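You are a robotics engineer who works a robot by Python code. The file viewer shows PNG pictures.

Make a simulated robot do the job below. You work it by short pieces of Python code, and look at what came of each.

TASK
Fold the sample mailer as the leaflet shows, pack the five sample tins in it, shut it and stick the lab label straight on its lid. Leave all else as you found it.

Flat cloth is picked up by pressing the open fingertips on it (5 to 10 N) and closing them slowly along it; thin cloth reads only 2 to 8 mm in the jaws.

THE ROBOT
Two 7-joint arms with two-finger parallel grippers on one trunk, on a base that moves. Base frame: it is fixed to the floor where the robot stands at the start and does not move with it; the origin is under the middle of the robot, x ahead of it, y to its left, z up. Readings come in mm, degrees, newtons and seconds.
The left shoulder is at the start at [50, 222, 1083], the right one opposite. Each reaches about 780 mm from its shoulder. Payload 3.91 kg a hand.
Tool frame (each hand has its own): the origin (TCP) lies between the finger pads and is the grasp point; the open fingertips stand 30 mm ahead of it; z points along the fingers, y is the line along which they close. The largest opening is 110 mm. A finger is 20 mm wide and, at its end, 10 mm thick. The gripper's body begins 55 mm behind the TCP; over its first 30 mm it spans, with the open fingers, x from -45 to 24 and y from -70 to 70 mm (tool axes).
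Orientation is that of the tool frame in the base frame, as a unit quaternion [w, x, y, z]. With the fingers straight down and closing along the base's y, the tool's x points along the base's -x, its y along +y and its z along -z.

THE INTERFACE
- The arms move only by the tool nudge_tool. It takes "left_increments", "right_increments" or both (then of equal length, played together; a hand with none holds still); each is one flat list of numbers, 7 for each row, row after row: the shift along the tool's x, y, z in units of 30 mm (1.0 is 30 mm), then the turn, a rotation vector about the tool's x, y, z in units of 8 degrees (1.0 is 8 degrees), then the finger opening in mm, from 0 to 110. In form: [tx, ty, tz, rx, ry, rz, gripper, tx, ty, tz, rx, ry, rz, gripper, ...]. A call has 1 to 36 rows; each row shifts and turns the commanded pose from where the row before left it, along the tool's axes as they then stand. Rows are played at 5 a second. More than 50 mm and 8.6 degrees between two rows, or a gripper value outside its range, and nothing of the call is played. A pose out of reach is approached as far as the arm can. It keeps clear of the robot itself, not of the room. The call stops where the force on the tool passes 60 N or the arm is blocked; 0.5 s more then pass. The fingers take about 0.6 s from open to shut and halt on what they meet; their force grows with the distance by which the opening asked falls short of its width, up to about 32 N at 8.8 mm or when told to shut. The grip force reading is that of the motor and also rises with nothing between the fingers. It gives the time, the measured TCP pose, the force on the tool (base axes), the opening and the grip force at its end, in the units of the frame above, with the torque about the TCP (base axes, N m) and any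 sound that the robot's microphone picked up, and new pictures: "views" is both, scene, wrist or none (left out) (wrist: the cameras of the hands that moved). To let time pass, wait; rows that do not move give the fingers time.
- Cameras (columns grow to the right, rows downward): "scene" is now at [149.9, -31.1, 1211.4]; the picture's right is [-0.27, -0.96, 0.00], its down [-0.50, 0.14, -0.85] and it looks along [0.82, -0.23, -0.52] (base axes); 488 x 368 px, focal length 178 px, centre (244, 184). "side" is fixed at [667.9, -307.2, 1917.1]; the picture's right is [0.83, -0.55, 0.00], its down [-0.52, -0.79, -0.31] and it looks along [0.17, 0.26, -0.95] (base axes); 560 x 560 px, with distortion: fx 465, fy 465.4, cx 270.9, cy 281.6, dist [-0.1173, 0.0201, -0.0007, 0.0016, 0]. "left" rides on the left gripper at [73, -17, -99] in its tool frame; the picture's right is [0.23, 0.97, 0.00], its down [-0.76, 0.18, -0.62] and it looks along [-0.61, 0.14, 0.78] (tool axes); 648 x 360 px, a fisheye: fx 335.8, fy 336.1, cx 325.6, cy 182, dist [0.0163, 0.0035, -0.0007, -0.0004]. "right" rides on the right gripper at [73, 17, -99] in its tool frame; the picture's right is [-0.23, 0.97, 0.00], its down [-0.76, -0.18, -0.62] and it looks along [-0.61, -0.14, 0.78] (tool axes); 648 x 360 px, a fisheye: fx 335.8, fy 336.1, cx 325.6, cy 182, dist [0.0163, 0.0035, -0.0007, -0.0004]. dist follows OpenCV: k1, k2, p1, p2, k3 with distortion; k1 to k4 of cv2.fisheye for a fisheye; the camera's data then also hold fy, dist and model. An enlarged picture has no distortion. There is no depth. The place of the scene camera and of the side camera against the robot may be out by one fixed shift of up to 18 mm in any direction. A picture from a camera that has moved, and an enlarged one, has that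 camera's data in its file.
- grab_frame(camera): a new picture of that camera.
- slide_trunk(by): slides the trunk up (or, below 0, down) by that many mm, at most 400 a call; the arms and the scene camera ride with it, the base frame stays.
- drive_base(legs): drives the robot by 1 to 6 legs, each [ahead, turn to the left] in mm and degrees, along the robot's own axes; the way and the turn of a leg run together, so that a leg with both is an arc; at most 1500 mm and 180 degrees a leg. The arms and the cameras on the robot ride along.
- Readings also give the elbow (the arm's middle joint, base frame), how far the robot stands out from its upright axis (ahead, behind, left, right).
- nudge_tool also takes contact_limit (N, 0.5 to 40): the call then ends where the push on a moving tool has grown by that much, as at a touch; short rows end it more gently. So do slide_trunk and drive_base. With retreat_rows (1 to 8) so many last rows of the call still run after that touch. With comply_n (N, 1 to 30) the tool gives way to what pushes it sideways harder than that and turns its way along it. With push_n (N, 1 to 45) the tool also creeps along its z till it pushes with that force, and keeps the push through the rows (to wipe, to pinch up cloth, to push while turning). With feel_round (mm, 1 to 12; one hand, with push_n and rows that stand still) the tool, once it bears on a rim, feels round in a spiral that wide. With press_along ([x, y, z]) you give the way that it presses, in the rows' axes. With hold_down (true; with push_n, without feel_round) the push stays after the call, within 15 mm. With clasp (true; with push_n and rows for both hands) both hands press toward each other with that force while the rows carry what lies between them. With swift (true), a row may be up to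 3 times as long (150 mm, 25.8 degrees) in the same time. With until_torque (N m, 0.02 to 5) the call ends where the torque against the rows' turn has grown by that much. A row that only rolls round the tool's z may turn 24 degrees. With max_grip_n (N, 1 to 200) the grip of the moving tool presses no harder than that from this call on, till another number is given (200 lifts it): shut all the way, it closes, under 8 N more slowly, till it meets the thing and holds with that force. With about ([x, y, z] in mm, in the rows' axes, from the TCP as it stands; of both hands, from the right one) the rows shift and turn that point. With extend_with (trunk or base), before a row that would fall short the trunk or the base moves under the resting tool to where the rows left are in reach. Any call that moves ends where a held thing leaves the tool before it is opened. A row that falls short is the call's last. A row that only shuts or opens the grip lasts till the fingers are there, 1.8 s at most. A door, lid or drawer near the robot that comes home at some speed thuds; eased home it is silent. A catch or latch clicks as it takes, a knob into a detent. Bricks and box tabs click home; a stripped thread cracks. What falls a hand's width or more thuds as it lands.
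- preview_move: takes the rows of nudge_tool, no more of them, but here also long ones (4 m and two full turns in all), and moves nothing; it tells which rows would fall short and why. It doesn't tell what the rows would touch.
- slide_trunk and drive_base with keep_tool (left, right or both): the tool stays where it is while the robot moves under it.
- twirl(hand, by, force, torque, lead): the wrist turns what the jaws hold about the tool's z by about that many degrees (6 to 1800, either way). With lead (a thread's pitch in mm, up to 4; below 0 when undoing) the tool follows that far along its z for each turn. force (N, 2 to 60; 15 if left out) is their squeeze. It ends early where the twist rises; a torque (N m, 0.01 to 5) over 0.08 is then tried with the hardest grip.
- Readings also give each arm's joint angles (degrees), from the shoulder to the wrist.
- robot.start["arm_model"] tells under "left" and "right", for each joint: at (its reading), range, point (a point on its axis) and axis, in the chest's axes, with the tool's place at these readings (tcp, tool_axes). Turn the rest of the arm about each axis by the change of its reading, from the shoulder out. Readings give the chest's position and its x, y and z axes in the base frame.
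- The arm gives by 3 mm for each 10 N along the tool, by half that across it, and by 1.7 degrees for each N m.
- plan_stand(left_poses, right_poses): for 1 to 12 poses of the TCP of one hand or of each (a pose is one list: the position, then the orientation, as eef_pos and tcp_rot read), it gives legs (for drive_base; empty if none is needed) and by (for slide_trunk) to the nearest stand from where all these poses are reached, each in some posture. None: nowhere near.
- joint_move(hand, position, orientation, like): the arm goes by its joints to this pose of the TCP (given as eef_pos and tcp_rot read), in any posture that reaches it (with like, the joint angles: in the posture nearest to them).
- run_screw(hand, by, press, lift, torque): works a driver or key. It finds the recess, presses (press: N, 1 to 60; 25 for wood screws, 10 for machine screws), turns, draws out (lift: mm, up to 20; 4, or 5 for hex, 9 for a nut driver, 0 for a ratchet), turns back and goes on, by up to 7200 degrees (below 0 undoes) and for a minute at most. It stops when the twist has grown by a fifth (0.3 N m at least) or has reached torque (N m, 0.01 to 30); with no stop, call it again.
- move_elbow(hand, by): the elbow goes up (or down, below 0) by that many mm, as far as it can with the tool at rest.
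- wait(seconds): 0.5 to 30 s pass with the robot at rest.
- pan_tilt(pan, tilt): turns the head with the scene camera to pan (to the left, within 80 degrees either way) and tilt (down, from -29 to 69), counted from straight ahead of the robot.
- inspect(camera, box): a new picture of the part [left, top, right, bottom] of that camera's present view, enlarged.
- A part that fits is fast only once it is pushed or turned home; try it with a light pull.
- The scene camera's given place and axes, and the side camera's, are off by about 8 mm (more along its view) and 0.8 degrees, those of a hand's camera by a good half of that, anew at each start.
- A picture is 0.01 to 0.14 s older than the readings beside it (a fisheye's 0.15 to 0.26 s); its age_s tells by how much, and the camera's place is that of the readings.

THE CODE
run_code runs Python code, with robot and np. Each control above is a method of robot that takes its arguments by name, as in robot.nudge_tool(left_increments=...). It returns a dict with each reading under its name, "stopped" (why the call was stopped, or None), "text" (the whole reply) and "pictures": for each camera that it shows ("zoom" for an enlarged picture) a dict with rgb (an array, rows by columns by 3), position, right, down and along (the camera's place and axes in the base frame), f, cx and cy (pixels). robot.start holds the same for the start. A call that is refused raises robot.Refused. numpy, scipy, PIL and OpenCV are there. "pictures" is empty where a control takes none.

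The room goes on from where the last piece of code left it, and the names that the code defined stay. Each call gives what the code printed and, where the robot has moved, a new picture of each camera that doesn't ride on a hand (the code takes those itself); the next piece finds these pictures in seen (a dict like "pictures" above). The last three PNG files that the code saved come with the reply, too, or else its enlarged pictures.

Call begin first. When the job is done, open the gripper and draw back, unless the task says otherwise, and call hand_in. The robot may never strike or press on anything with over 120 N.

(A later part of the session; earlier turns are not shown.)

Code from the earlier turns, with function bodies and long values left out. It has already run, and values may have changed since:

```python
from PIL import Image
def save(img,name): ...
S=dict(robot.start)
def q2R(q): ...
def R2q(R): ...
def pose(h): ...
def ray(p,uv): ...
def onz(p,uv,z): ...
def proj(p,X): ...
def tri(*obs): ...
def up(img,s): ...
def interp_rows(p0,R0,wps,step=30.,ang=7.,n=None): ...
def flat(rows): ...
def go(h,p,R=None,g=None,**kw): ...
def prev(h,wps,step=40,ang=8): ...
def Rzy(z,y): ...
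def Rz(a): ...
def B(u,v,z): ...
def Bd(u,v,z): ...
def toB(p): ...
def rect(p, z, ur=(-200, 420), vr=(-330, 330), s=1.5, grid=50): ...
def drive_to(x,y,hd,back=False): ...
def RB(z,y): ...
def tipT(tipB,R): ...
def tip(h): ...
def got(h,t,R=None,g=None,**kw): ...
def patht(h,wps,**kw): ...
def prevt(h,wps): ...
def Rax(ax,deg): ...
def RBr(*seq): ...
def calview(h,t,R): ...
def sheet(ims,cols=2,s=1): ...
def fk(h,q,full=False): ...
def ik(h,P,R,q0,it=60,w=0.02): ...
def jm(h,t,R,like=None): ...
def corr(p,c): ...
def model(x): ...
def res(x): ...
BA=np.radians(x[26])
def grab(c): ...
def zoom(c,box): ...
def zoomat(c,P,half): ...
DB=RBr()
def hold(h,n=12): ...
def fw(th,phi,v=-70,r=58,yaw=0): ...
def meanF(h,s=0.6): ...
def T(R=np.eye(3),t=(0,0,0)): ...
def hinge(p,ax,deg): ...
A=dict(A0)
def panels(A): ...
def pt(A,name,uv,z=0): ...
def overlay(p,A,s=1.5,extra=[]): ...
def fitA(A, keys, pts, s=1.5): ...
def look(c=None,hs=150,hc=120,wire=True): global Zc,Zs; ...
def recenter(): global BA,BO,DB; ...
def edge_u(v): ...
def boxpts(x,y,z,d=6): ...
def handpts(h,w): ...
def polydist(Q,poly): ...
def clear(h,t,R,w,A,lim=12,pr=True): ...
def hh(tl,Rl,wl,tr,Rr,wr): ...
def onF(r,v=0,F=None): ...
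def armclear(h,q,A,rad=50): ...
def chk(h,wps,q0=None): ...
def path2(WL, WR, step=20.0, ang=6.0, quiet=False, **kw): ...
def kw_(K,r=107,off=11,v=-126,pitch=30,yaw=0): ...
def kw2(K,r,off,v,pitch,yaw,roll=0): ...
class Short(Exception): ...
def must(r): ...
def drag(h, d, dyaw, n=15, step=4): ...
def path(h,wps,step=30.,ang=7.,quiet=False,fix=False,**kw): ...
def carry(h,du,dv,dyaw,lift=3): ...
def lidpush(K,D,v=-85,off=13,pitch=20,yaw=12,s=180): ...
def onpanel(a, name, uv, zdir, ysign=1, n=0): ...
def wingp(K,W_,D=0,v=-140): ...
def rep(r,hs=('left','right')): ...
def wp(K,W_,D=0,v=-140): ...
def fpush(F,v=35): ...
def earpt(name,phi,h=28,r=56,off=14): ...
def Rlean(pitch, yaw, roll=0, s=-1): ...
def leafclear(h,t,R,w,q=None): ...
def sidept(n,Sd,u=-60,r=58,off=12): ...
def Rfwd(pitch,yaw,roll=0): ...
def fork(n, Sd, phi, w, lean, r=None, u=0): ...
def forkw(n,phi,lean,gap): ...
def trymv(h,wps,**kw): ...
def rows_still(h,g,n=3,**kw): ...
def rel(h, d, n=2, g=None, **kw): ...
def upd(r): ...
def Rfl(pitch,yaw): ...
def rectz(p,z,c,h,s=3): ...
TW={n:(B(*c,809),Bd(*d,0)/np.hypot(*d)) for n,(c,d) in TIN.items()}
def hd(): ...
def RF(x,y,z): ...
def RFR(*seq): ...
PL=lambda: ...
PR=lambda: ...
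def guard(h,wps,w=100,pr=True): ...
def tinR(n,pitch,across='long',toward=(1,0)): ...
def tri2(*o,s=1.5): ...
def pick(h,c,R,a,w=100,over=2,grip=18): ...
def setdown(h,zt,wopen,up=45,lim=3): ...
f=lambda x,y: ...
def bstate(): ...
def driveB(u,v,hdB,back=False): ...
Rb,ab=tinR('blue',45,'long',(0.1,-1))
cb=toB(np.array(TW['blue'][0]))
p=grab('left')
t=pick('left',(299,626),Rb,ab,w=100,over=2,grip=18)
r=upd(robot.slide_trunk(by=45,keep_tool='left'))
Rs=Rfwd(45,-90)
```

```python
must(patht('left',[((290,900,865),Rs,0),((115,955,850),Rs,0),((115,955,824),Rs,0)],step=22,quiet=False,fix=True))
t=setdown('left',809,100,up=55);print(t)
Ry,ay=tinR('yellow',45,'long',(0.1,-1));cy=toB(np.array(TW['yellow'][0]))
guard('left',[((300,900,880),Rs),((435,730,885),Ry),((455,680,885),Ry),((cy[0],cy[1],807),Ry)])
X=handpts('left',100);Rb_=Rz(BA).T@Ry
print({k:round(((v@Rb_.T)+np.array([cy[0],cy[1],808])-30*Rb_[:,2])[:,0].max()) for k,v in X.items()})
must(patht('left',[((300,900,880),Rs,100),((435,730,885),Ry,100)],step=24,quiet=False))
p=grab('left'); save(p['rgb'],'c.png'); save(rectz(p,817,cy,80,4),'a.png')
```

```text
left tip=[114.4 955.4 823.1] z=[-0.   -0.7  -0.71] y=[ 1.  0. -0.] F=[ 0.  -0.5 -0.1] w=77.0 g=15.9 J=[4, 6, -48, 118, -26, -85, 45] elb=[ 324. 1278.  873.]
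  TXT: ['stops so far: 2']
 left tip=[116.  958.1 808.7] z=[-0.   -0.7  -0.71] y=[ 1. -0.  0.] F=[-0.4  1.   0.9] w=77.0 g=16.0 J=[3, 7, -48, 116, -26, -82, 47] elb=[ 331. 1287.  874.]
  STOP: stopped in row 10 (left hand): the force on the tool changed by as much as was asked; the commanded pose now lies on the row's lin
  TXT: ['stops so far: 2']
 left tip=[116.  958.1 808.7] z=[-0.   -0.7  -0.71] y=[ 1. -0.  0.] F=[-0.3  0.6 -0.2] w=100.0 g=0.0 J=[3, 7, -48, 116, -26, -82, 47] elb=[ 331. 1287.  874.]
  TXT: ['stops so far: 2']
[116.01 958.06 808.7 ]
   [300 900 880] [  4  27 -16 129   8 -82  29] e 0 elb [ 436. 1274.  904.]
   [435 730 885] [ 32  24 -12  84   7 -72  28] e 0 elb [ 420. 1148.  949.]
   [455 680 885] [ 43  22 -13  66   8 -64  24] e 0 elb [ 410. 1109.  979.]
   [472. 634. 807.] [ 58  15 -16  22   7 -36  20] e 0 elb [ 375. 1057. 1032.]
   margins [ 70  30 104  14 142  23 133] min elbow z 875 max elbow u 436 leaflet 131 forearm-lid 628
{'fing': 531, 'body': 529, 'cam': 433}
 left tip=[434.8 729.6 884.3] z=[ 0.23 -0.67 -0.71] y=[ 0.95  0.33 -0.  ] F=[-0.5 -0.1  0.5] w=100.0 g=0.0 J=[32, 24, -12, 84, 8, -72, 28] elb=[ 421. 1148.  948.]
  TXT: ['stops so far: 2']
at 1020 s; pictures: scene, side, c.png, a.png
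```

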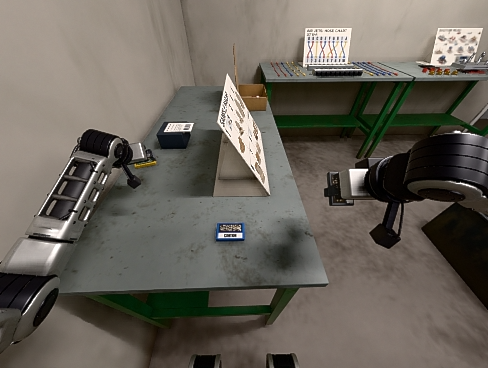

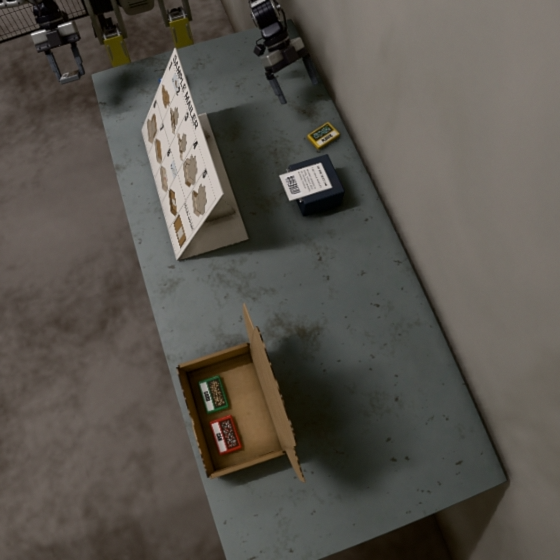

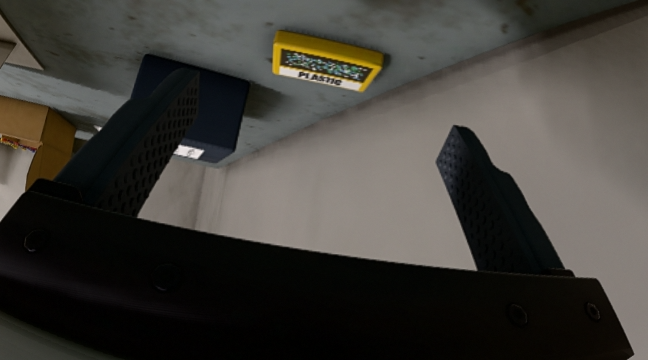

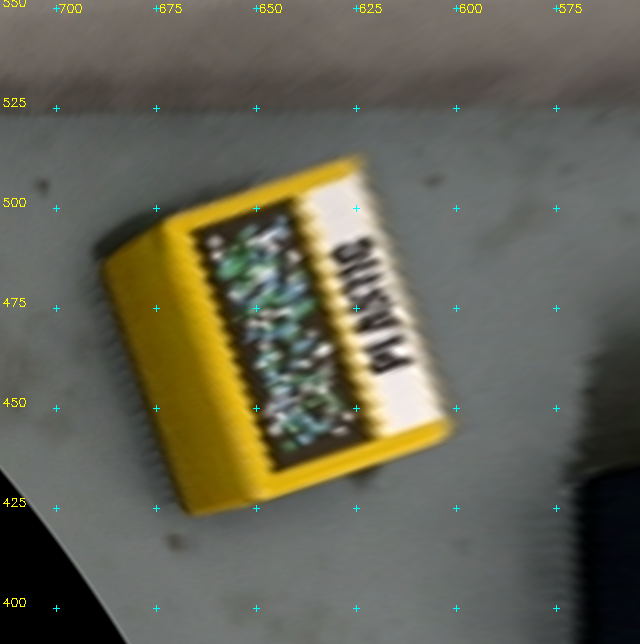

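```python
must(patht('left',[((455,680,885),Ry,94)],quiet=True))
r=upd(robot.slide_trunk(by=-45,keep_tool='left'));rep(r,('left',))
must(patht('left',[((467,642,860),Ry,94)],step=15,quiet=True,contact_limit=5))
t=pick('left',(469,636.5),Ry,ay,w=94,over=2,grip=20);print(t)
assert 74<S['left_width']<80
must(patht('left',[(t+[-5,5,30],Ry,0),((440,700,875),Ry,0)],step=20,quiet=True))
r=upd(robot.slide_trunk(by=45,keep_tool='left'));rep(r,('left',))
must(patht('left',[(RF(440,210,940),RFR(('v',-45)),0)],step=22,quiet=False))
r=upd(robot.move_elbow(hand='right',by=-180));rep(r,('right',));bstate()
p=grab('left'); save(p['rgb'],'c.png')
```

```text
left tip=[454.6 677.4 885.6] z=[ 0.23 -0.67 -0.71] y=[ 0.94  0.34 -0.  ] F=[ 0.4 -0.7  0. ] w=94.0 g=0.1 J=[47, 23, -13, 69, 10, -70, 24] elb=[ 415. 1098.  946.]
  TXT: ['stops so far: 2']
 left tip=[471.2 633.1 807.5] z=[ 0.23 -0.67 -0.71] y=[ 0.94  0.33 -0.  ] F=[0.2 0.1 0.5] w=94.0 g=0.0 J=[56, 17, -15, 36, 8, -47, 20] elb=[ 388. 1066.  980.]
  STOP: stopped in row 14 (left hand): the force on the tool changed by as much as was asked; the commanded pose now lies on the row's lin
  TXT: ['stops so far: 2']
table z 800.3874432412556
 left tip=[472.1 631.7 810.1] z=[ 0.23 -0.67 -0.7 ] y=[ 0.94  0.33 -0.  ] F=[ 0.1 -0.8  2. ] w=77.0 g=17.7 J=[56, 17, -15, 36, 8, -47, 20] elb=[ 386. 1064.  982.]
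  TXT: ['stops so far: 2']
[472.05 631.75 810.05]
 left tip=[440.  699.7 872.7] z=[ 0.24 -0.67 -0.71] y=[0.94 0.34 0.  ] F=[ 0.8 -0.5  0.1] w=77.0 g=17.9 J=[38, 22, -14, 72, 6, -66, 27] elb=[ 408. 1125.  962.]
  TXT: ['stops so far: 2']
 left tip=[288.9 921.6 941.9] z=[-0.01 -0.7  -0.71] y=[ 1.   -0.01  0.  ] F=[ 0.3  0.9 -0.5] w=77.0 g=17.3 J=[11, 26, -16, 138, 11, -97, 29] elb=[ 428. 1241.  911.]
  TXT: ['stops so far: 2']
 right tip=[-143.   939.9  948.8] z=[-0.01 -0.57 -0.82] y=[ 1.   -0.02  0.01] F=[ 0.2 -0.9  0.8] w=51.2 g=17.6 J=[17, 26, -12, 136, 21, -111, 29] elb=[-266. 1221.  917.]
  TXT: ['stops so far: 2']
axis B [  82. 1366.] hd B -90.9 chest z 1171.0 [450.0, 293.0, 412.0, 410.0] None
at 1039 s; pictures: scene, side, c.png
```

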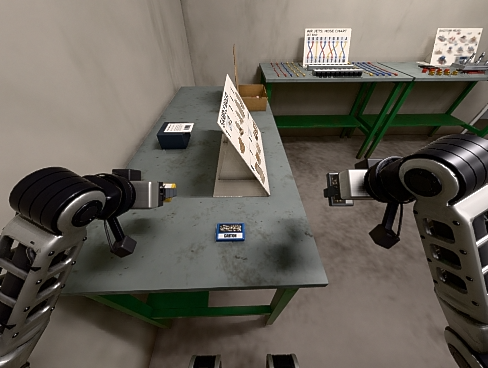

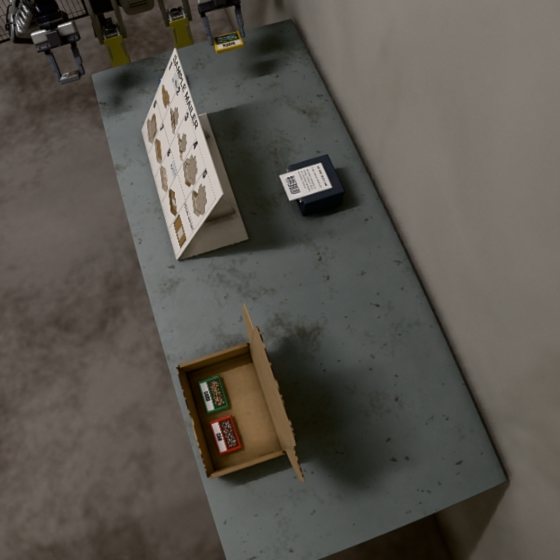

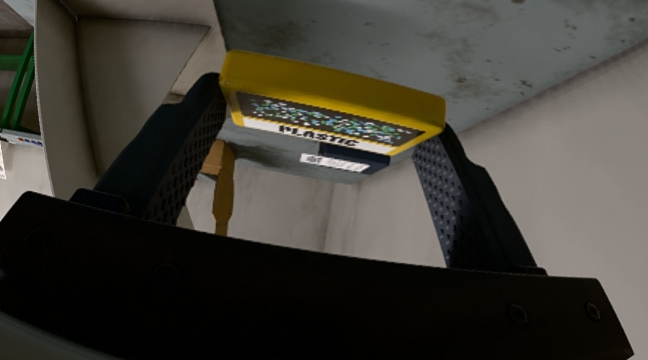

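```python
r=upd(robot.pan_tilt(pan=0,tilt=35))
r=upd(robot.drive_base(legs=[[-255,0],[0,-89]]));bstate()
r=upd(robot.drive_base(legs=[[400,0]]));bstate()
r=upd(robot.drive_base(legs=[[503,90]]));bstate();print(S['left_width'],S['right_width'])
```

```text
axis B [  85. 1629.] hd B 180.9 chest z 1170.3 [450.0, 293.0, 413.0, 411.0] None
axis B [-311. 1619.] hd B 180.4 chest z 1171.3 [450.0, 293.0, 413.0, 411.0] None
axis B [-625. 1302.] hd B -89.2 chest z 1169.3 [450.0, 293.0, 413.0, 411.0] None
77.0 51.2
at 1053 s; pictures: scene, side
```

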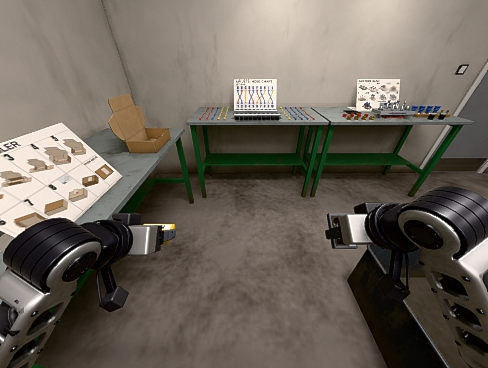

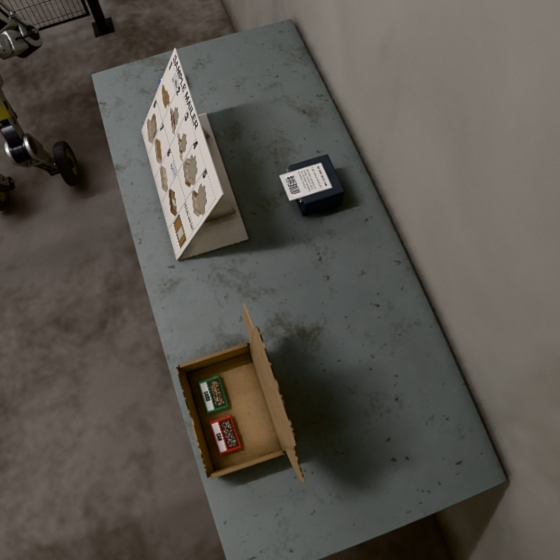

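```python
r=upd(robot.drive_base(legs=[[850,0]]));bstate()
r=upd(robot.move_elbow(hand='right',by=220));rep(r,('right',))
r=upd(robot.move_elbow(hand='left',by=200));rep(r,('left',))
must(patht('right',[(RF(290,-240,950),RFR(('z',10)),0)],step=22))
must(patht('left',[(RF(410,300,950),RFR(('v',-45)),0)],step=22))
bstate()
```

```text
axis B [-600.  454.] hd B -88.3 chest z 1171.1 [450.0, 293.0, 413.0, 411.0] None
 right tip=[-813.5   18.3  948.2] z=[ 0.02 -0.57 -0.82] y=[1.   0.02 0.  ] F=[-0.4 -0.3 -0.1] w=51.2 g=17.3 J=[72, 66, -81, 136, 46, -79, 74] elb=[-1083.   254.  1131.]
  TXT: ['stops so far: 2']
 left tip=[-381.7   18.2  939.8] z=[ 0.   -0.7  -0.71] y=[ 1.    0.02 -0.01] F=[ 0.  -0.1 -0.5] w=77.0 g=18.0 J=[64, 64, -80, 138, 29, -77, 78] elb=[-116.  286. 1106.]
  TXT: ['stops so far: 2']
 right tip=[-832.5  155.9  952.2] z=[-0. -0. -1.] y=[ 0.98  0.21 -0.  ] F=[ 0.  -0.4 -0.2] w=51.2 g=17.8 J=[79, 71, -77, 140, 89, -94, 58] elb=[-1098.   275.  1150.]
  TXT: ['stops so far: 2']
 left tip=[-286.    53.7  952.7] z=[ 0.02 -0.7  -0.71] y=[1.   0.03 0.  ] F=[-0.3  0.3  0.6] w=77.0 g=18.0 J=[61, 90, -78, 142, 35, -58, 70] elb=[ -80.  397. 1164.]
  TXT: ['stops so far: 2']
axis B [-600.  454.] hd B -88.3 chest z 1168.9 [417.0, 293.0, 582.0, 557.0] None
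at 1065 s; pictures: scene, side
```

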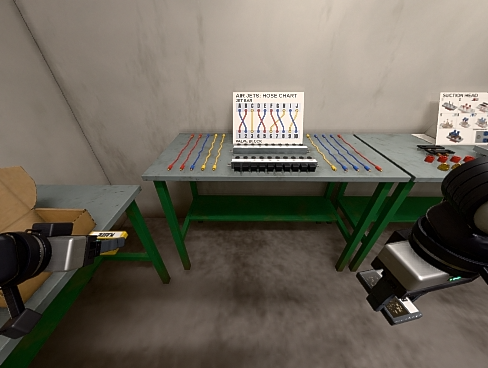

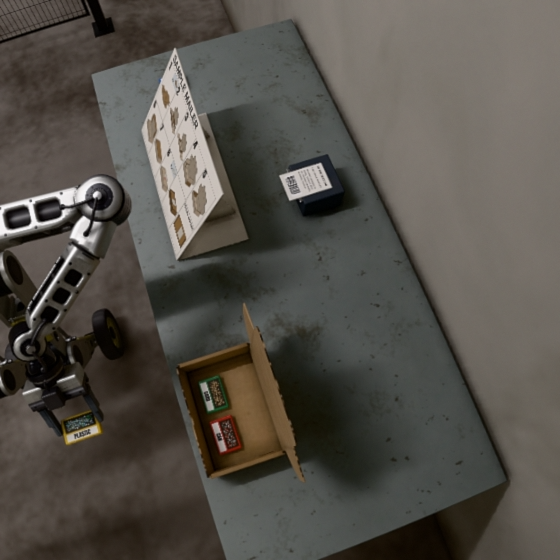

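```python
r=upd(robot.drive_base(legs=[[0,-2.5],[480,0]]));bstate()
x=RF(0,0,0);hB=S['robot x, y, heading'][2]-np.degrees(BA)
r=upd(robot.drive_base(legs=[[0,float(-hB)]]));bstate()
x=RF(0,0,0)
r=upd(robot.drive_base(legs=[[float(-340-x[0]),0]],contact_limit=8));bstate()
r=upd(robot.pan_tilt(pan=0,tilt=40));rep(r,('left','right'))
look()
```

```text
axis B [-608.  -29.] hd B -90.8 chest z 1169.7 [417.0, 293.0, 582.0, 557.0] None
axis B [-612.  -27.] hd B 0.5 chest z 1169.7 [417.0, 293.0, 582.0, 557.0] None
axis B [-340.  -34.] hd B -0.1 chest z 1168.2 [417.0, 293.0, 582.0, 557.0] None
 left tip=[ 70.1 274.7 951.9] z=[ 0.71  0.   -0.71] y=[-0.  1.  0.] F=[0.  1.1 0.4] w=77.0 g=18.0 J=[61, 90, -78, 142, 34, -58, 70] elb=[-268.  491. 1160.]
 right tip=[ -48.8 -267.1  950.2] z=[-0. -0. -1.] y=[-0.17  0.99 -0.  ] F=[ 0.3 -0.6  0. ] w=51.2 g=17.6 J=[79, 71, -77, 139, 89, -94, 58] elb=[-178. -528. 1148.]
  TXT: ['stops so far: 2']
at 1079 s; pictures: scene, side, a.png, b.png
```

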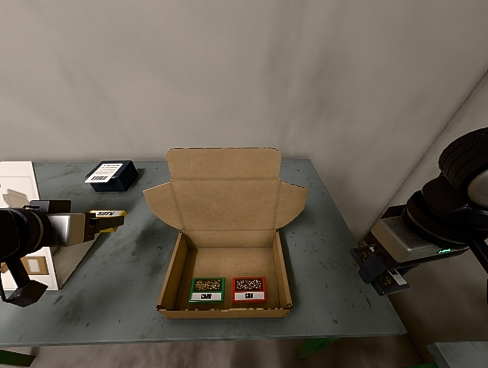

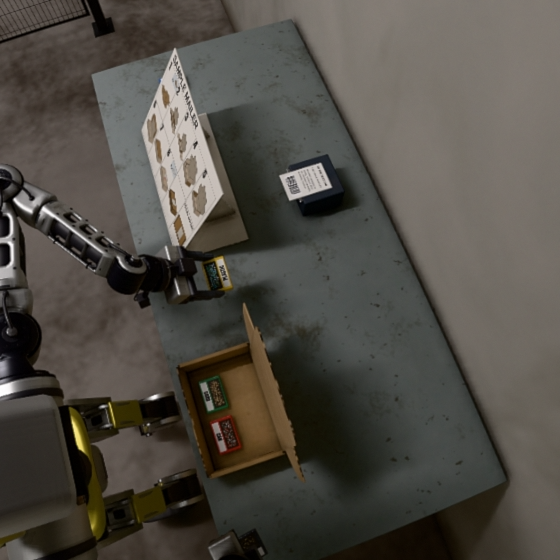

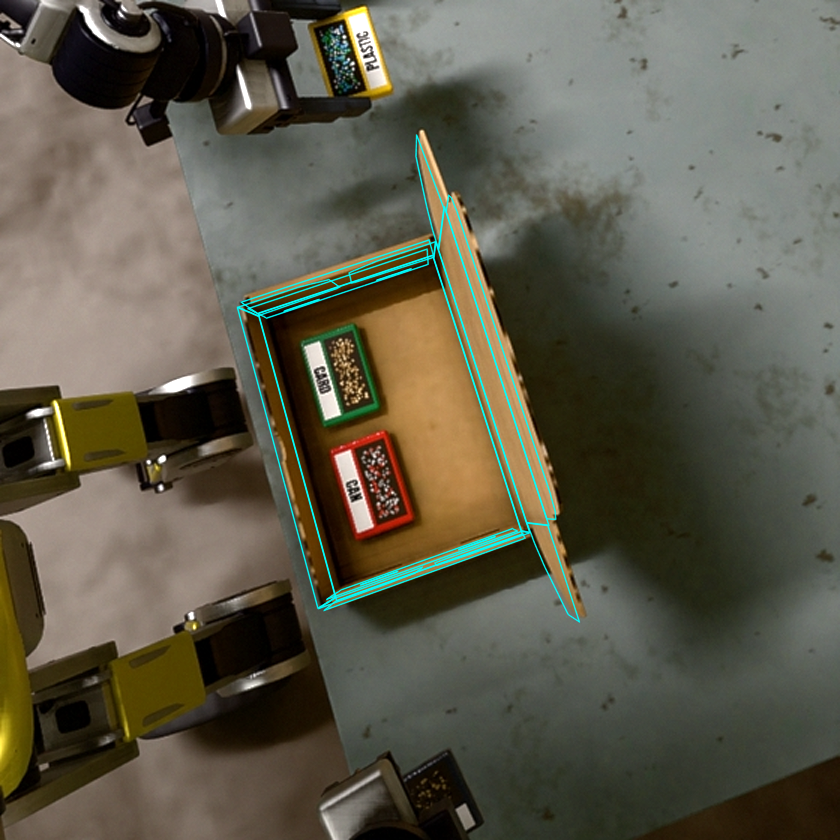

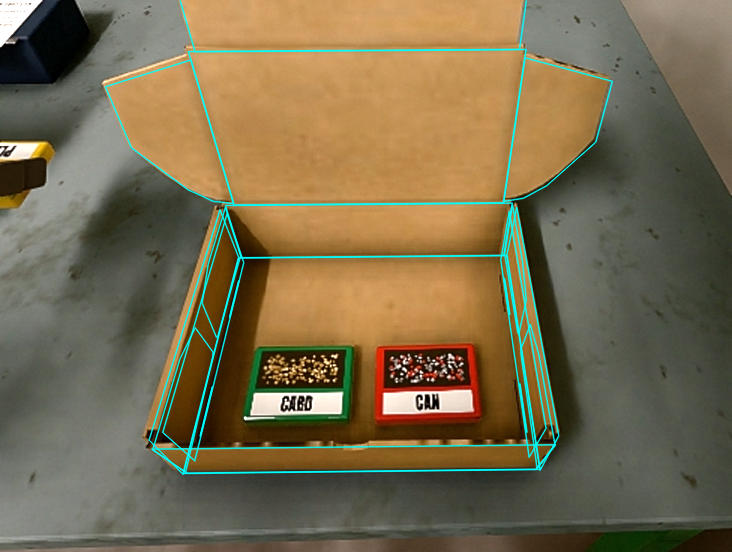

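```python
R0=Rfwd(45,0)
guard('left',[((75,272,850),R0),((75,272,808),R0),((75,272,860),R0),((50,272,880),RBr(('z',-90))),((70,272,802),RBr(('z',-90)))])
guard('left',[((50,272,880),RBr(('z',90))),((70,272,802),RBr(('z',90)))])
must(patht('left',[((75,272,850),R0,0),((75,272,824),R0,0)],step=20,quiet=True,fix=True))
t=setdown('left',809,100,up=55);print(t)
must(patht('right',[((-10,-160,930),DB,0),((20,-67,910),DB,0)],step=20,quiet=True,fix=True))
p=grab('right'); save(rectz(p,820,(20,-40),90,4),'a.png');save(rectz(p,803,(20,-40),90,4),'b.png')
```

```text
[ 75 272 850] [ 50  81 -87 132   9 -51  84] e 0 elb [-237.  483. 1125.]
   [ 75 272 808] [ 45  76 -90 126   1 -49  89] e 0 elb [-226.  477. 1105.]
   [ 75 272 860] [ 51  82 -87 133  11 -52  82] e 0 elb [-240.  484. 1129.]
   [ 50 272 880] [ 75  68 -85 113  81 -83 -45] e 0 elb [-165.  462. 1136.]
   [ 70 272 802] [ 68  62 -90 103  75 -74 -47] e 0 elb [-144.  446. 1108.]
   margins [95 59 57  3 83 32 83] min elbow z 1105 max elbow u -144 leaflet 28 forearm-lid 45
   [ 50 272 880] [ 62  67 -70 113  78 -89 134] e 0 elb [-169.  460. 1111.]
   [ 70 272 802] [ 55  61 -74 103  71 -79 131] e 0 elb [-154.  444. 1081.]
   margins [106  60  70   3  86  26  38] min elbow z 1081 max elbow u -154 leaflet 65 forearm-lid 45
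 left tip=[ 74.7 270.5 810.3] z=[ 0.71 -0.   -0.7 ] y=[ 0.  1. -0.] F=[-0.2 -1.   0.4] w=77.0 g=17.4 J=[43, 76, -87, 126, 1, -50, 89] elb=[-228.  479. 1107.]
  STOP: stopped in row 11 (left hand): the force on the tool changed by as much as was asked; the commanded pose now lies on the row's lin
  TXT: ['stops so far: 2']
 left tip=[ 74.7 270.5 810.3] z=[ 0.71 -0.   -0.7 ] y=[ 0.  1. -0.] F=[-0.4  0.7  0.1] w=99.8 g=0.0 J=[43, 76, -87, 126, 1, -50, 89] elb=[-228.  479. 1107.]
  TXT: ['stops so far: 2']
[ 74.65 270.51 810.27]
at 1089 s; pictures: scene, side, a.png, b.png
```

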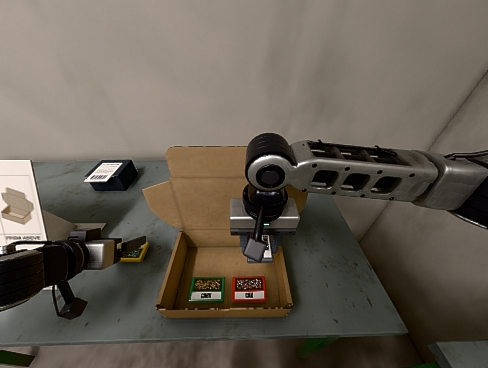

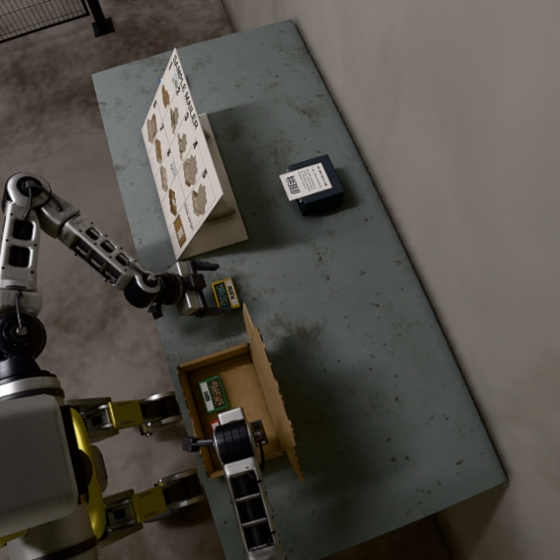

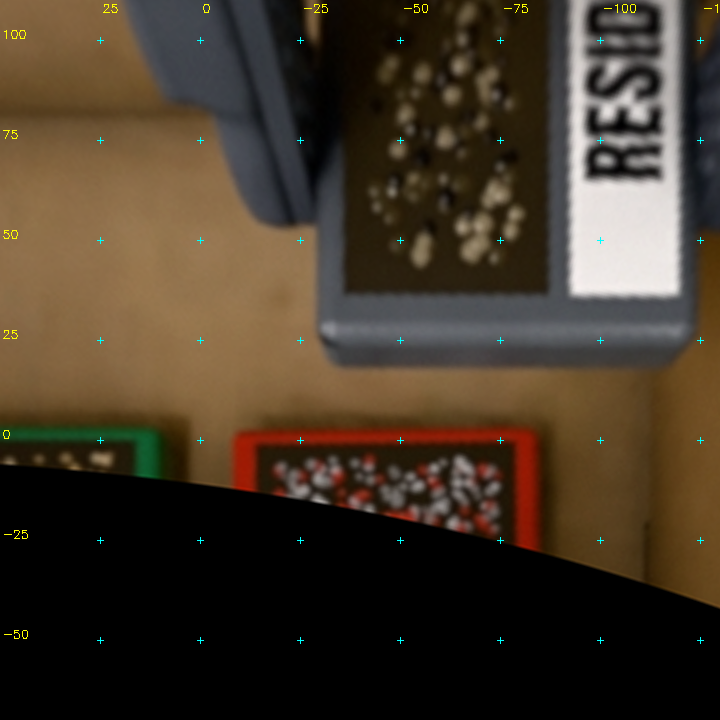

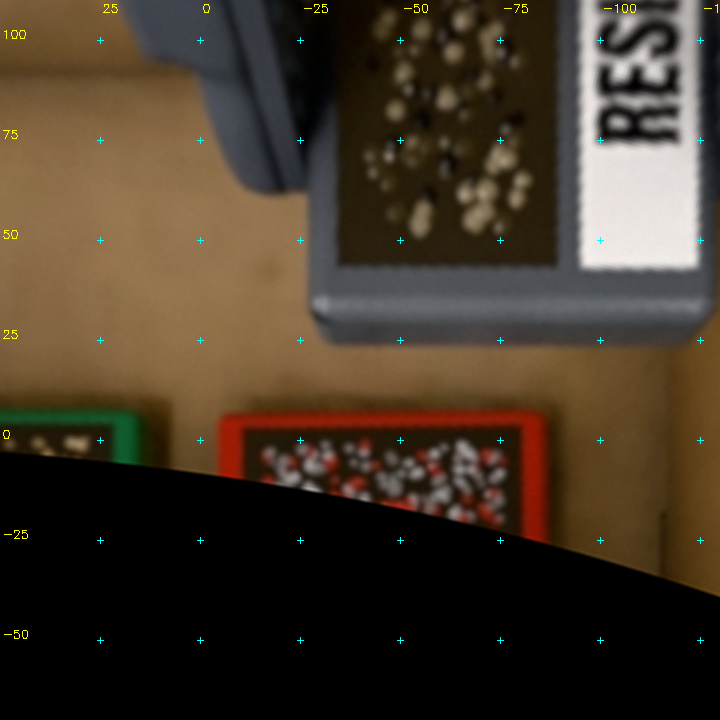

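```python
def putin(h,u,v,wopen=58):
    must(patht(h,[((u,v,890),DB,0)],step=12,quiet=True,fix=True))
    must(patht(h,[((u,v,830),DB,0)],step=6,quiet=True,contact_limit=3))
    must(patht(h,[((u,v,828),DB,0)],step=6,quiet=True,fix=True))
    r=patht(h,[((u,v,798),DB,0)],step=2,contact_limit=3,quiet=True)
    assert tip(h)[2]<809
    rows_still(h,wopen,4)
    rel(h,(0,0,30),3);rel(h,(-15,0,80),5)
putin('right',35,-66)
must(patht('right',[((-20,-250,940),DB,60)],step=22,quiet=True))
RL=RBr(('z',90))
must(patht('left',[((60,272,885),DB,85),((72,262,880),RL,85)],step=20,quiet=False,fix=True))
p=grab('left'); save(rectz(p,817,(72,270),70,4),'c.png');look()
```

```text
right tip=[ 36.  -65.4 805.8] z=[ 0. -0. -1.] y=[ 0.  1. -0.] F=[-0.4 -0.3  0.2] w=51.2 g=18.2 J=[68, 22, -92, 101, 68, -84, 81] elb=[ -29. -342. 1062.]
  STOP: stopped in row 14 (right hand): the force on the tool changed by as much as was asked; the commanded pose now lies on the row's li
  TXT: ['stops so far: 2']
 right tip=[ 35.9 -65.  805.8] z=[-0.    0.01 -1.  ] y=[0.   1.   0.01] F=[-0.1  0.5 -0.3] w=58.1 g=0.1 J=[68, 22, -92, 102, 68, -84, 81] elb=[ -32. -347. 1063.]
  TXT: ['stops so far: 2']
 left tip=[ 72.6 260.  879.3] z=[-0. -0. -1.] y=[-1.  0.  0.] F=[ 0.1 -0.1  0.1] w=85.2 g=0.2 J=[65, 63, -73, 109, 78, -89, 134] elb=[-148.  445. 1109.]
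  TXT: ['stops so far: 2']
at 1109 s; pictures: scene, side, c.png, a.png, b.png
```

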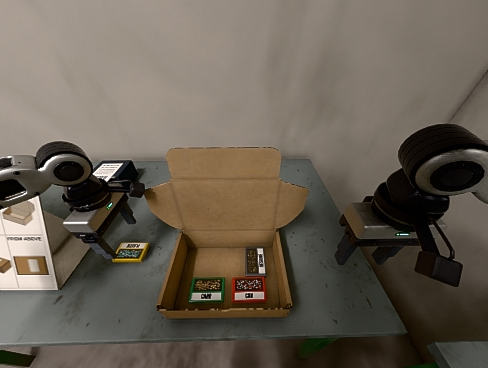

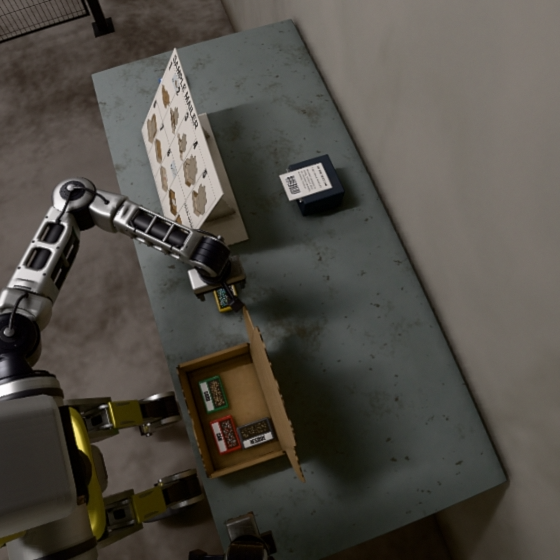

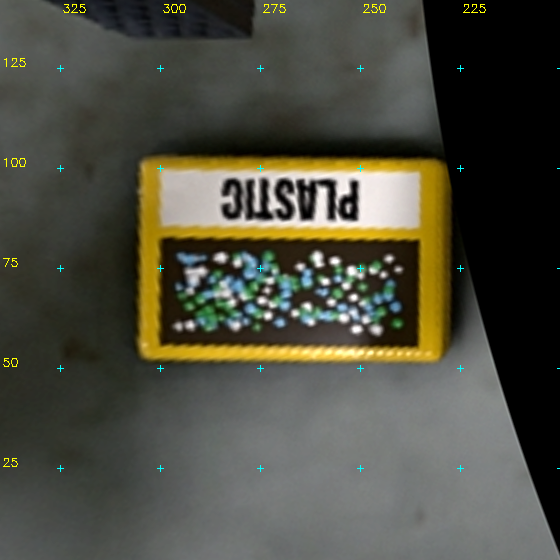

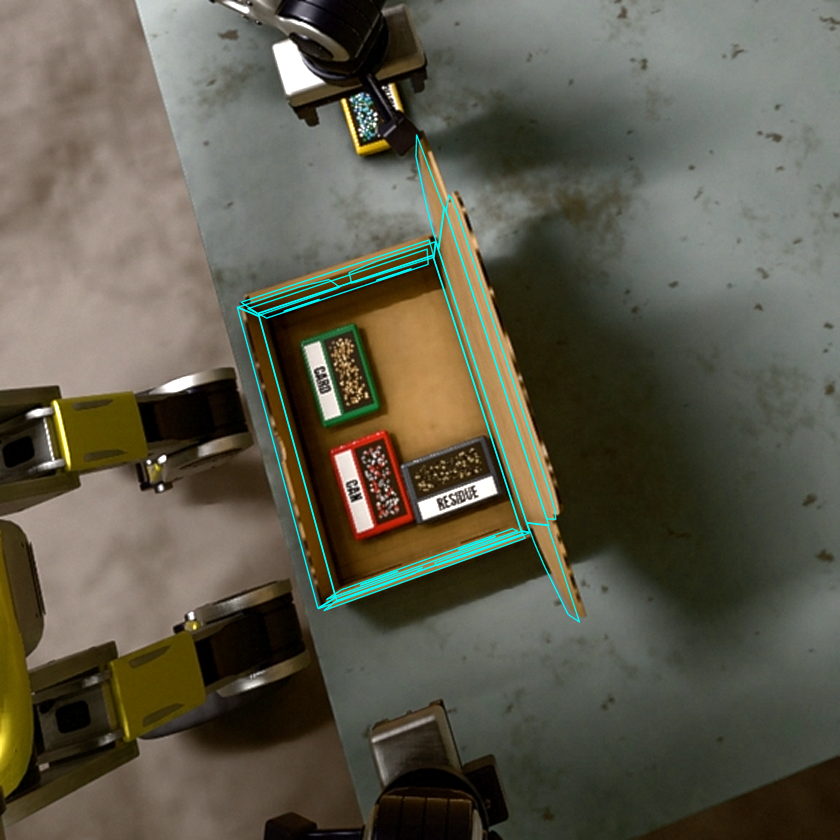

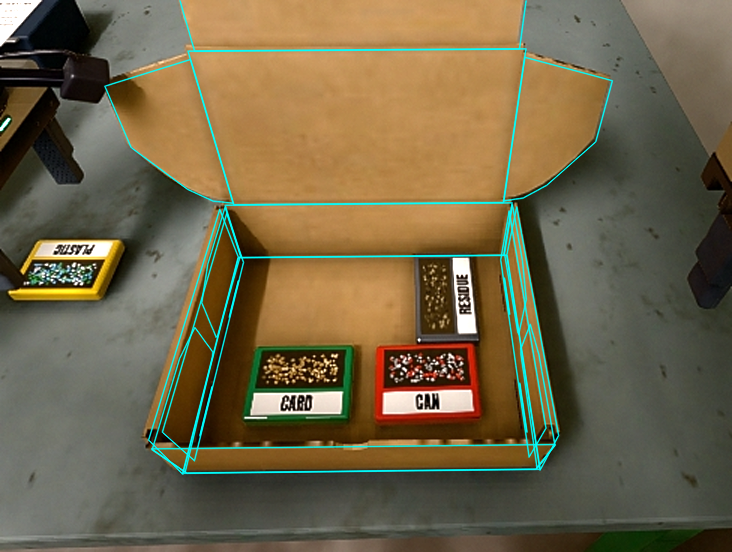

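```python
A['du']=8.
must(patht('left',[((15,270,880),RL,100),((50,268,880),DB,100),((76,268,865),DB,100)],step=18,quiet=True))
print(clear('left',(77,268,802),DB,100,A,lim=30),clear('left',(10,272,802),RL,100,A,lim=30),clear('left',(40,272,830),RBr(('z',45)),80,A,lim=30))
t=pick('left',(77,268),DB,np.array([1.,0,0]),w=100,over=0,grip=15);print(t)
assert 74<S['left_width']<80
must(patht('left',[(t+[0,0,20],DB,0),((10,272,825),DB,0),((10,272,822),RL,0)],step=18,quiet=True,fix=True))
t=setdown('left',802,95,up=50);print(t)
must(patht('left',[((-5,272,875),DB,80)],step=18,quiet=True,fix=True))
p=grab('left'); save(rectz(p,817,(10,272),70,4),'c.png')
```

```text
clear left [ 77 268 802] [('fing', 'table', 2), ('body', 'WL', 20)]
   clear left [ 10 272 802] [('fing', 'table', 2)]
   clear left [ 40 272 830] []
[('fing', 'table', 2), ('body', 'WL', 20)] [('fing', 'table', 2)] []
 left tip=[ 77.4 266.2 800.3] z=[ 0.  0. -1.] y=[-0.  1.  0.] F=[-1.   0.6  2. ] w=99.9 g=0.1 J=[60, 60, -79, 101, 72, -77, 42] elb=[-145.  441. 1089.]
  STOP: stopped in row 13 (left hand): the force on the tool changed by as much as was asked; the commanded pose now lies on the row's lin
  TXT: ['stops so far: 2']
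table z 800.3000599421558
 left tip=[ 75.3 267.5 801.8] z=[ 0.  0. -1.] y=[0. 1. 0.] F=[-0.3  0.7  0.6] w=77.3 g=15.5 J=[60, 60, -79, 102, 72, -78, 42] elb=[-142.  439. 1092.]
  TXT: ['stops so far: 2']
[ 75.33 267.5  801.8 ]
 left tip=[ 11.6 272.  803.4] z=[ 0.  0. -1.] y=[-1.  0. -0.] F=[-0.1 -0.   1.2] w=77.3 g=16.4 J=[50, 69, -74, 116, 68, -77, 138] elb=[-192.  464. 1093.]
  STOP: stopped in row 13 (left hand): the force on the tool changed by as much as was asked; the commanded pose now lies on the row's lin
  TXT: ['stops so far: 2']
 left tip=[ 11.6 272.  803.4] z=[ 0.  0. -1.] y=[-1.  0. -0.] F=[ 0.5 -0.4 -0.3] w=95.2 g=0.0 J=[50, 69, -74, 116, 68, -77, 138] elb=[-192.  464. 1093.]
  TXT: ['stops so far: 2']
[ 11.59 272.02 803.4 ]
at 1134 s; pictures: scene, side, c.png
```

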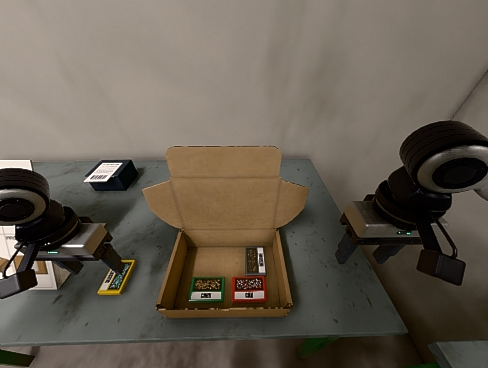

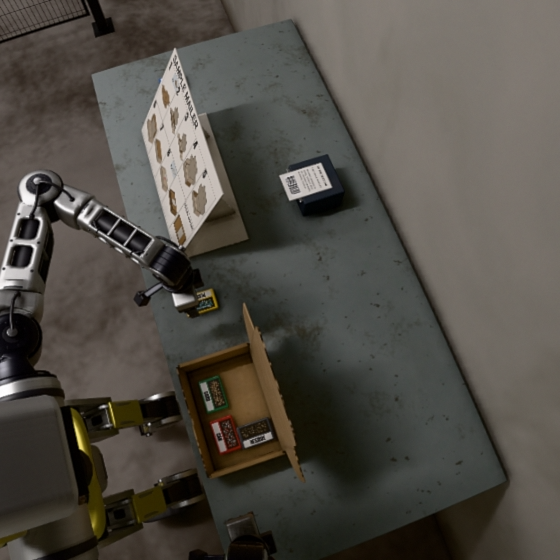

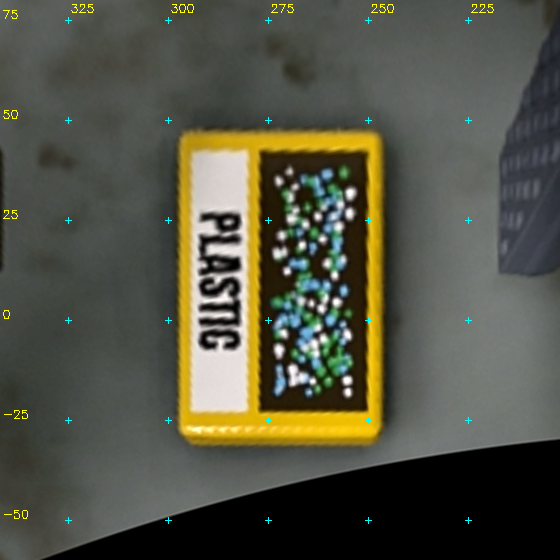

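```python
t=pick('left',(2,272),DB,np.array([1.,0,0]),w=80,over=0,grip=15);print(t)
assert 48<S['left_width']<55
u=46-(11.6-t[0])
guard('left',[((0,260,915),DB),((15,3,915),DB),((u,3,805),DB)])
must(patht('left',[(t+[0,0,60],DB,0),((0,260,915),DB,0),((15,3,915),DB,0)],step=22,quiet=True))
putin('left',u,3)
must(patht('left',[((-20,200,940),DB,60),((-40,270,940),DB,80)],step=22,quiet=True))
look()
```

```text
left tip=[  2.4 273.9 799.4] z=[-0.    0.01 -1.  ] y=[0.   1.   0.01] F=[-0.4  0.2  0.3] w=80.0 g=0.1 J=[54, 71, -79, 118, 69, -75, 48] elb=[-194.  468. 1101.]
  STOP: stopped in row 14 (left hand): the force on the tool changed by as much as was asked; the commanded pose now lies on the row's lin
  TXT: ['stops so far: 2']
table z 799.400600132029
 left tip=[  3.  273.2 803.5] z=[-0.  0. -1.] y=[0. 1. 0.] F=[-0.3  0.7  0.4] w=51.3 g=15.5 J=[54, 71, -79, 118, 69, -76, 49] elb=[-193.  471. 1104.]
  TXT: ['stops so far: 2']
[  3.   273.24 803.5 ]
   [  0 260 915] [ 66  74 -70 127  83 -91  52] e 0 elb [-194.  474. 1131.]
   [ 15   3 915] [  72   22  -77  112   77 -102   87] e 0 elb [ -18.  285. 1082.]
   [ 37.   3. 805.] [ 63  21 -86 101  64 -89  79] e 0 elb [ -35.  282. 1037.]
   margins [98 44 61 16 81 13 85] min elbow z 1037 max elbow u -18 leaflet 63 forearm-lid 18
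 left tip=[ 36.1   3.  806.1] z=[-0.  0. -1.] y=[-0.  1.  0.] F=[ 0.2 -0.   0.9] w=51.3 g=15.2 J=[64, 21, -87, 101, 65, -88, 80] elb=[ -30.  283. 1044.]
  STOP: stopped in row 14 (left hand): the force on the tool changed by as much as was asked; the commanded pose now lies on the row's lin
  TXT: ['stops so far: 2']
 left tip=[ 35.1   4.  806.2] z=[-0.  0. -1.] y=[-0.  1.  0.] F=[ 0.5 -0.1  0.3] w=58.1 g=0.1 J=[64, 21, -87, 102, 65, -88, 80] elb=[ -32.  284. 1042.]
  TXT: ['stops so far: 2']
at 1161 s; pictures: scene, side, a.png, b.png
```

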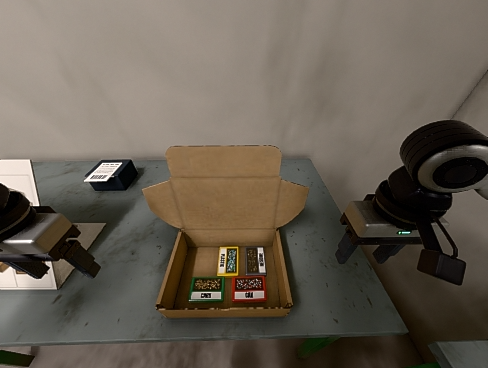

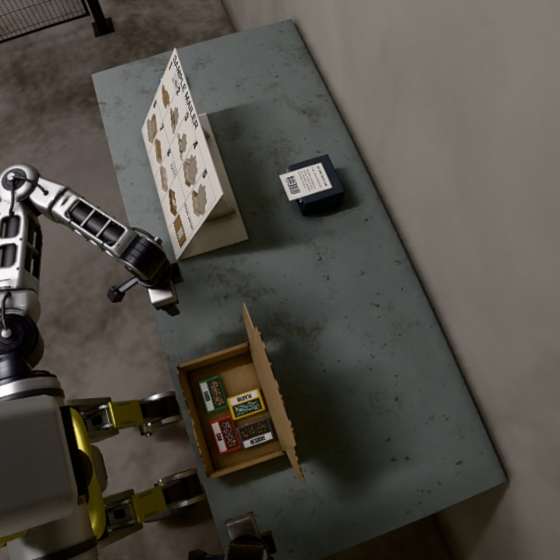

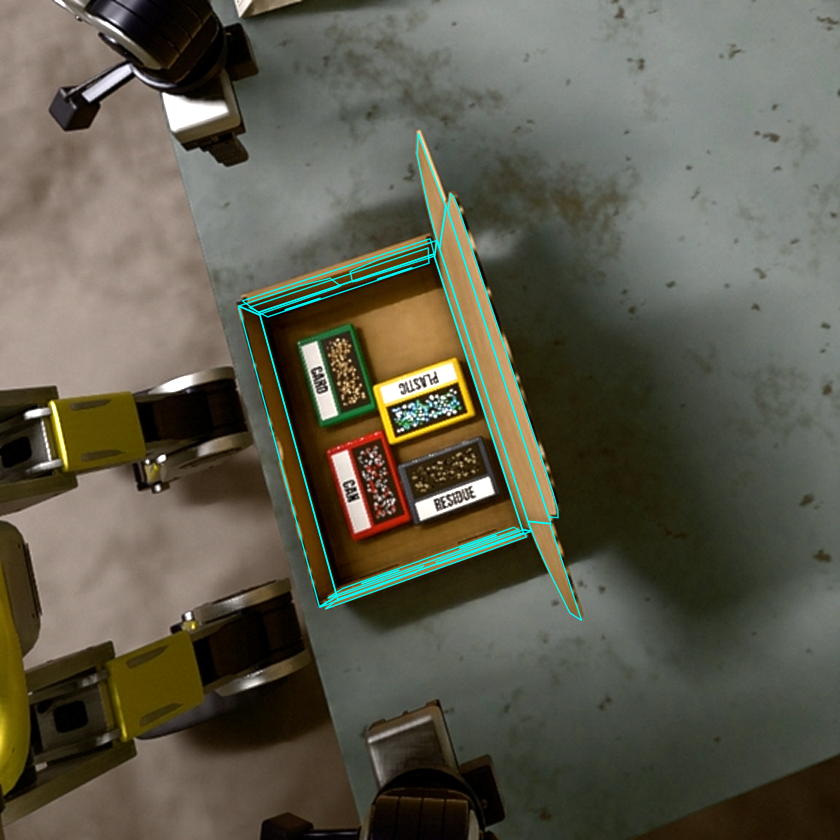

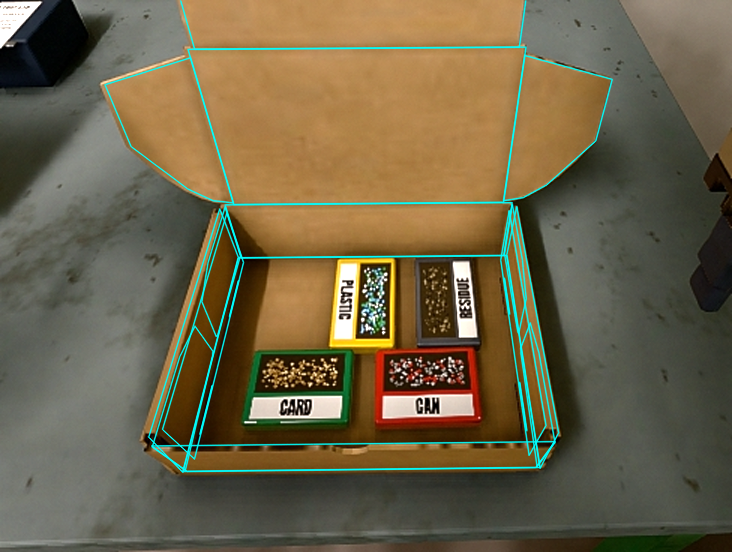

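```python
must(patht('left',[(RF(280,280,950),RFR(('z',-10)),80)],quiet=True))
r=upd(robot.drive_base(legs=[[-270,0],[0,90],[775,0],[0,-90]]));bstate()
x=RF(0,0,0)
r=upd(robot.drive_base(legs=[[float(-380-x[0]),0]],contact_limit=8));bstate();rep(r,('left','right'))
guard('left',[((0,965,900),DB),((95,960,875),DB),((107,960,802),DB)])
```

```text
axis B [-572.  744.] hd B -4.0 chest z 1164.5 [366.0, 293.0, 575.0, 540.0] None
axis B [-374.  730.] hd B -3.9 chest z 1165.6 [367.0, 293.0, 575.0, 540.0] None
 left tip=[-80.6 989.  950. ] z=[-0.    0.01 -1.  ] y=[0.24 0.97 0.01] F=[1.1 0.2 0.1] w=80.4 g=0.1 J=[72, 80, -70, 141, 90, -94, 50] elb=[-226. 1237. 1150.]
 right tip=[-70.7 491.7 940.7] z=[ 0. -0. -1.] y=[ 0.07  1.   -0.  ] F=[-0.1 -0.8 -0.1] w=60.2 g=0.2 J=[79, 63, -79, 133, 87, -94, 69] elb=[-207.  242. 1141.]
  TXT: ['stops so far: 2']
   [  0 965 900] [ 68  66 -75 123  80 -91  60] e 0 elb [-161. 1204. 1118.]
   [ 95 960 875] [ 70  52 -76  98  78 -90  48] e 0 elb [-111. 1162. 1101.]
   [107 960 802] [ 63  48 -79  90  72 -81  45] e 0 elb [-107. 1147. 1074.]
   margins [ 99  70  68   7  77  22 112] min elbow z 1074 max elbow u -107 leaflet 66 forearm-lid 727
at 1179 s; pictures: scene, side
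```

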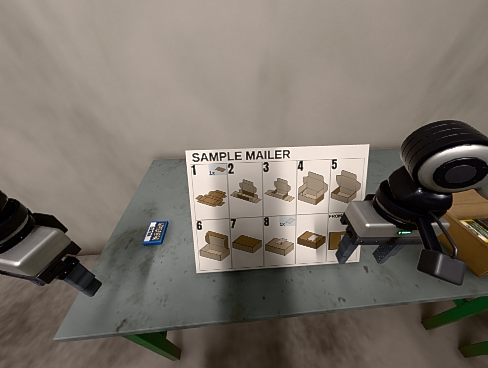

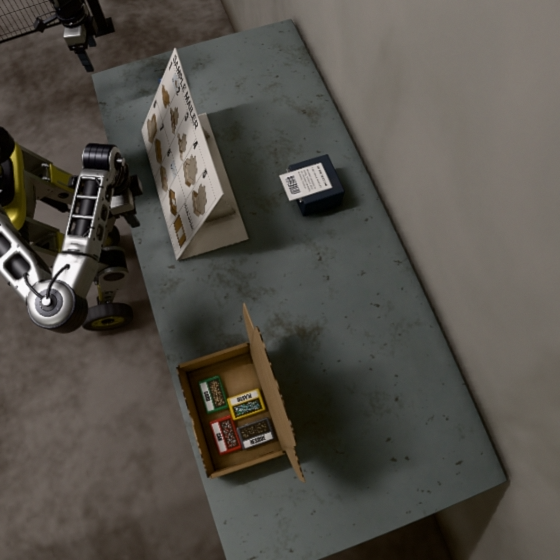

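```python
must(patht('right',[(RF(280,-300,940),RFR(('z',10)),60)],quiet=True))
z=robot.inspect(camera='scene',box=[195,205,300,280])['pictures']['zoom']['rgb'];save(z,'a.png')
z=robot.inspect(camera='scene',box=[270,200,375,278])['pictures']['zoom']['rgb'];save(z,'b.png')
must(patht('left',[((0,965,900),DB,80),((98,960,875),DB,80)],step=22,quiet=True,fix=True))
p=grab('left'); save(rectz(p,817,(116,958),70,4),'c.png')
```

```text
at 1183 s; pictures: scene, side, a.png, b.png, c.png
```

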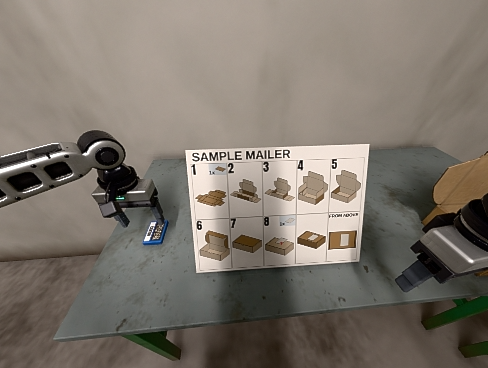

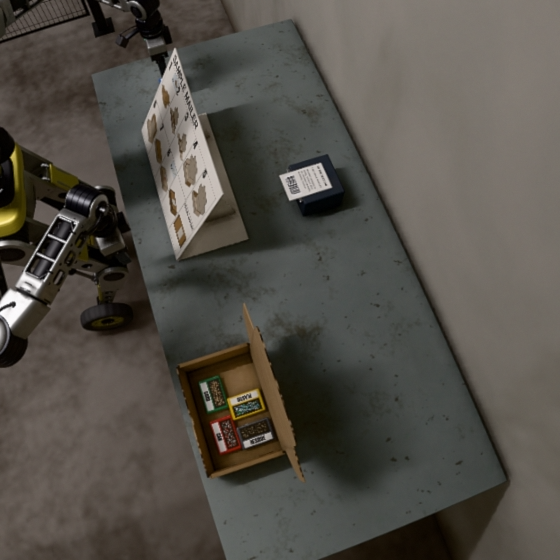

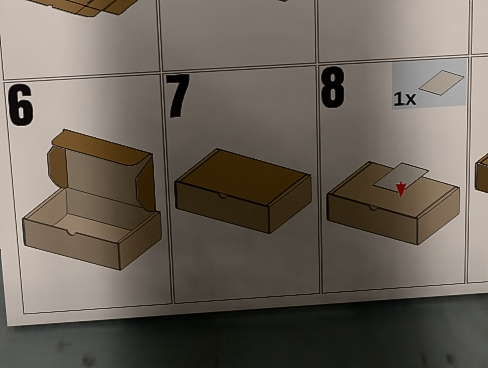

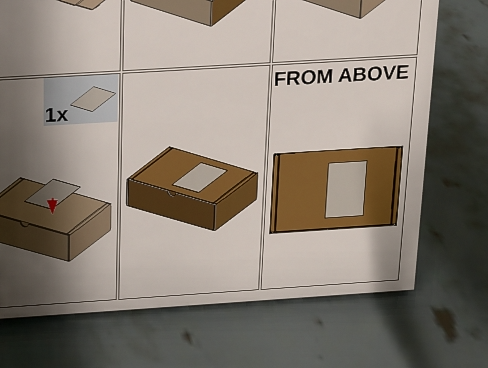

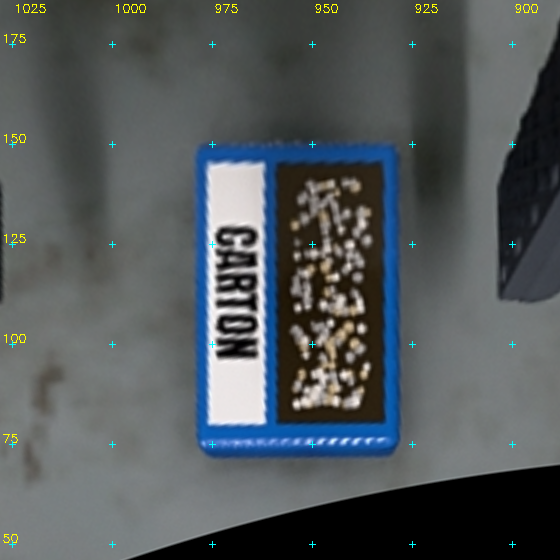

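```python
z=robot.inspect(camera='scene',box=[320,222,366,257])['pictures']['zoom']['rgb'];save(np.array(Image.fromarray(z).resize((976,736),Image.BICUBIC)),'a.png')
z2=robot.inspect(camera='scene',box=[290,222,336,257])['pictures']['zoom']['rgb'];save(np.array(Image.fromarray(z2).resize((976,736),Image.BICUBIC)),'b.png')
print(z.shape)
```

```text
(368, 488, 3)
at 1183 s; pictures: a.png, b.png
```

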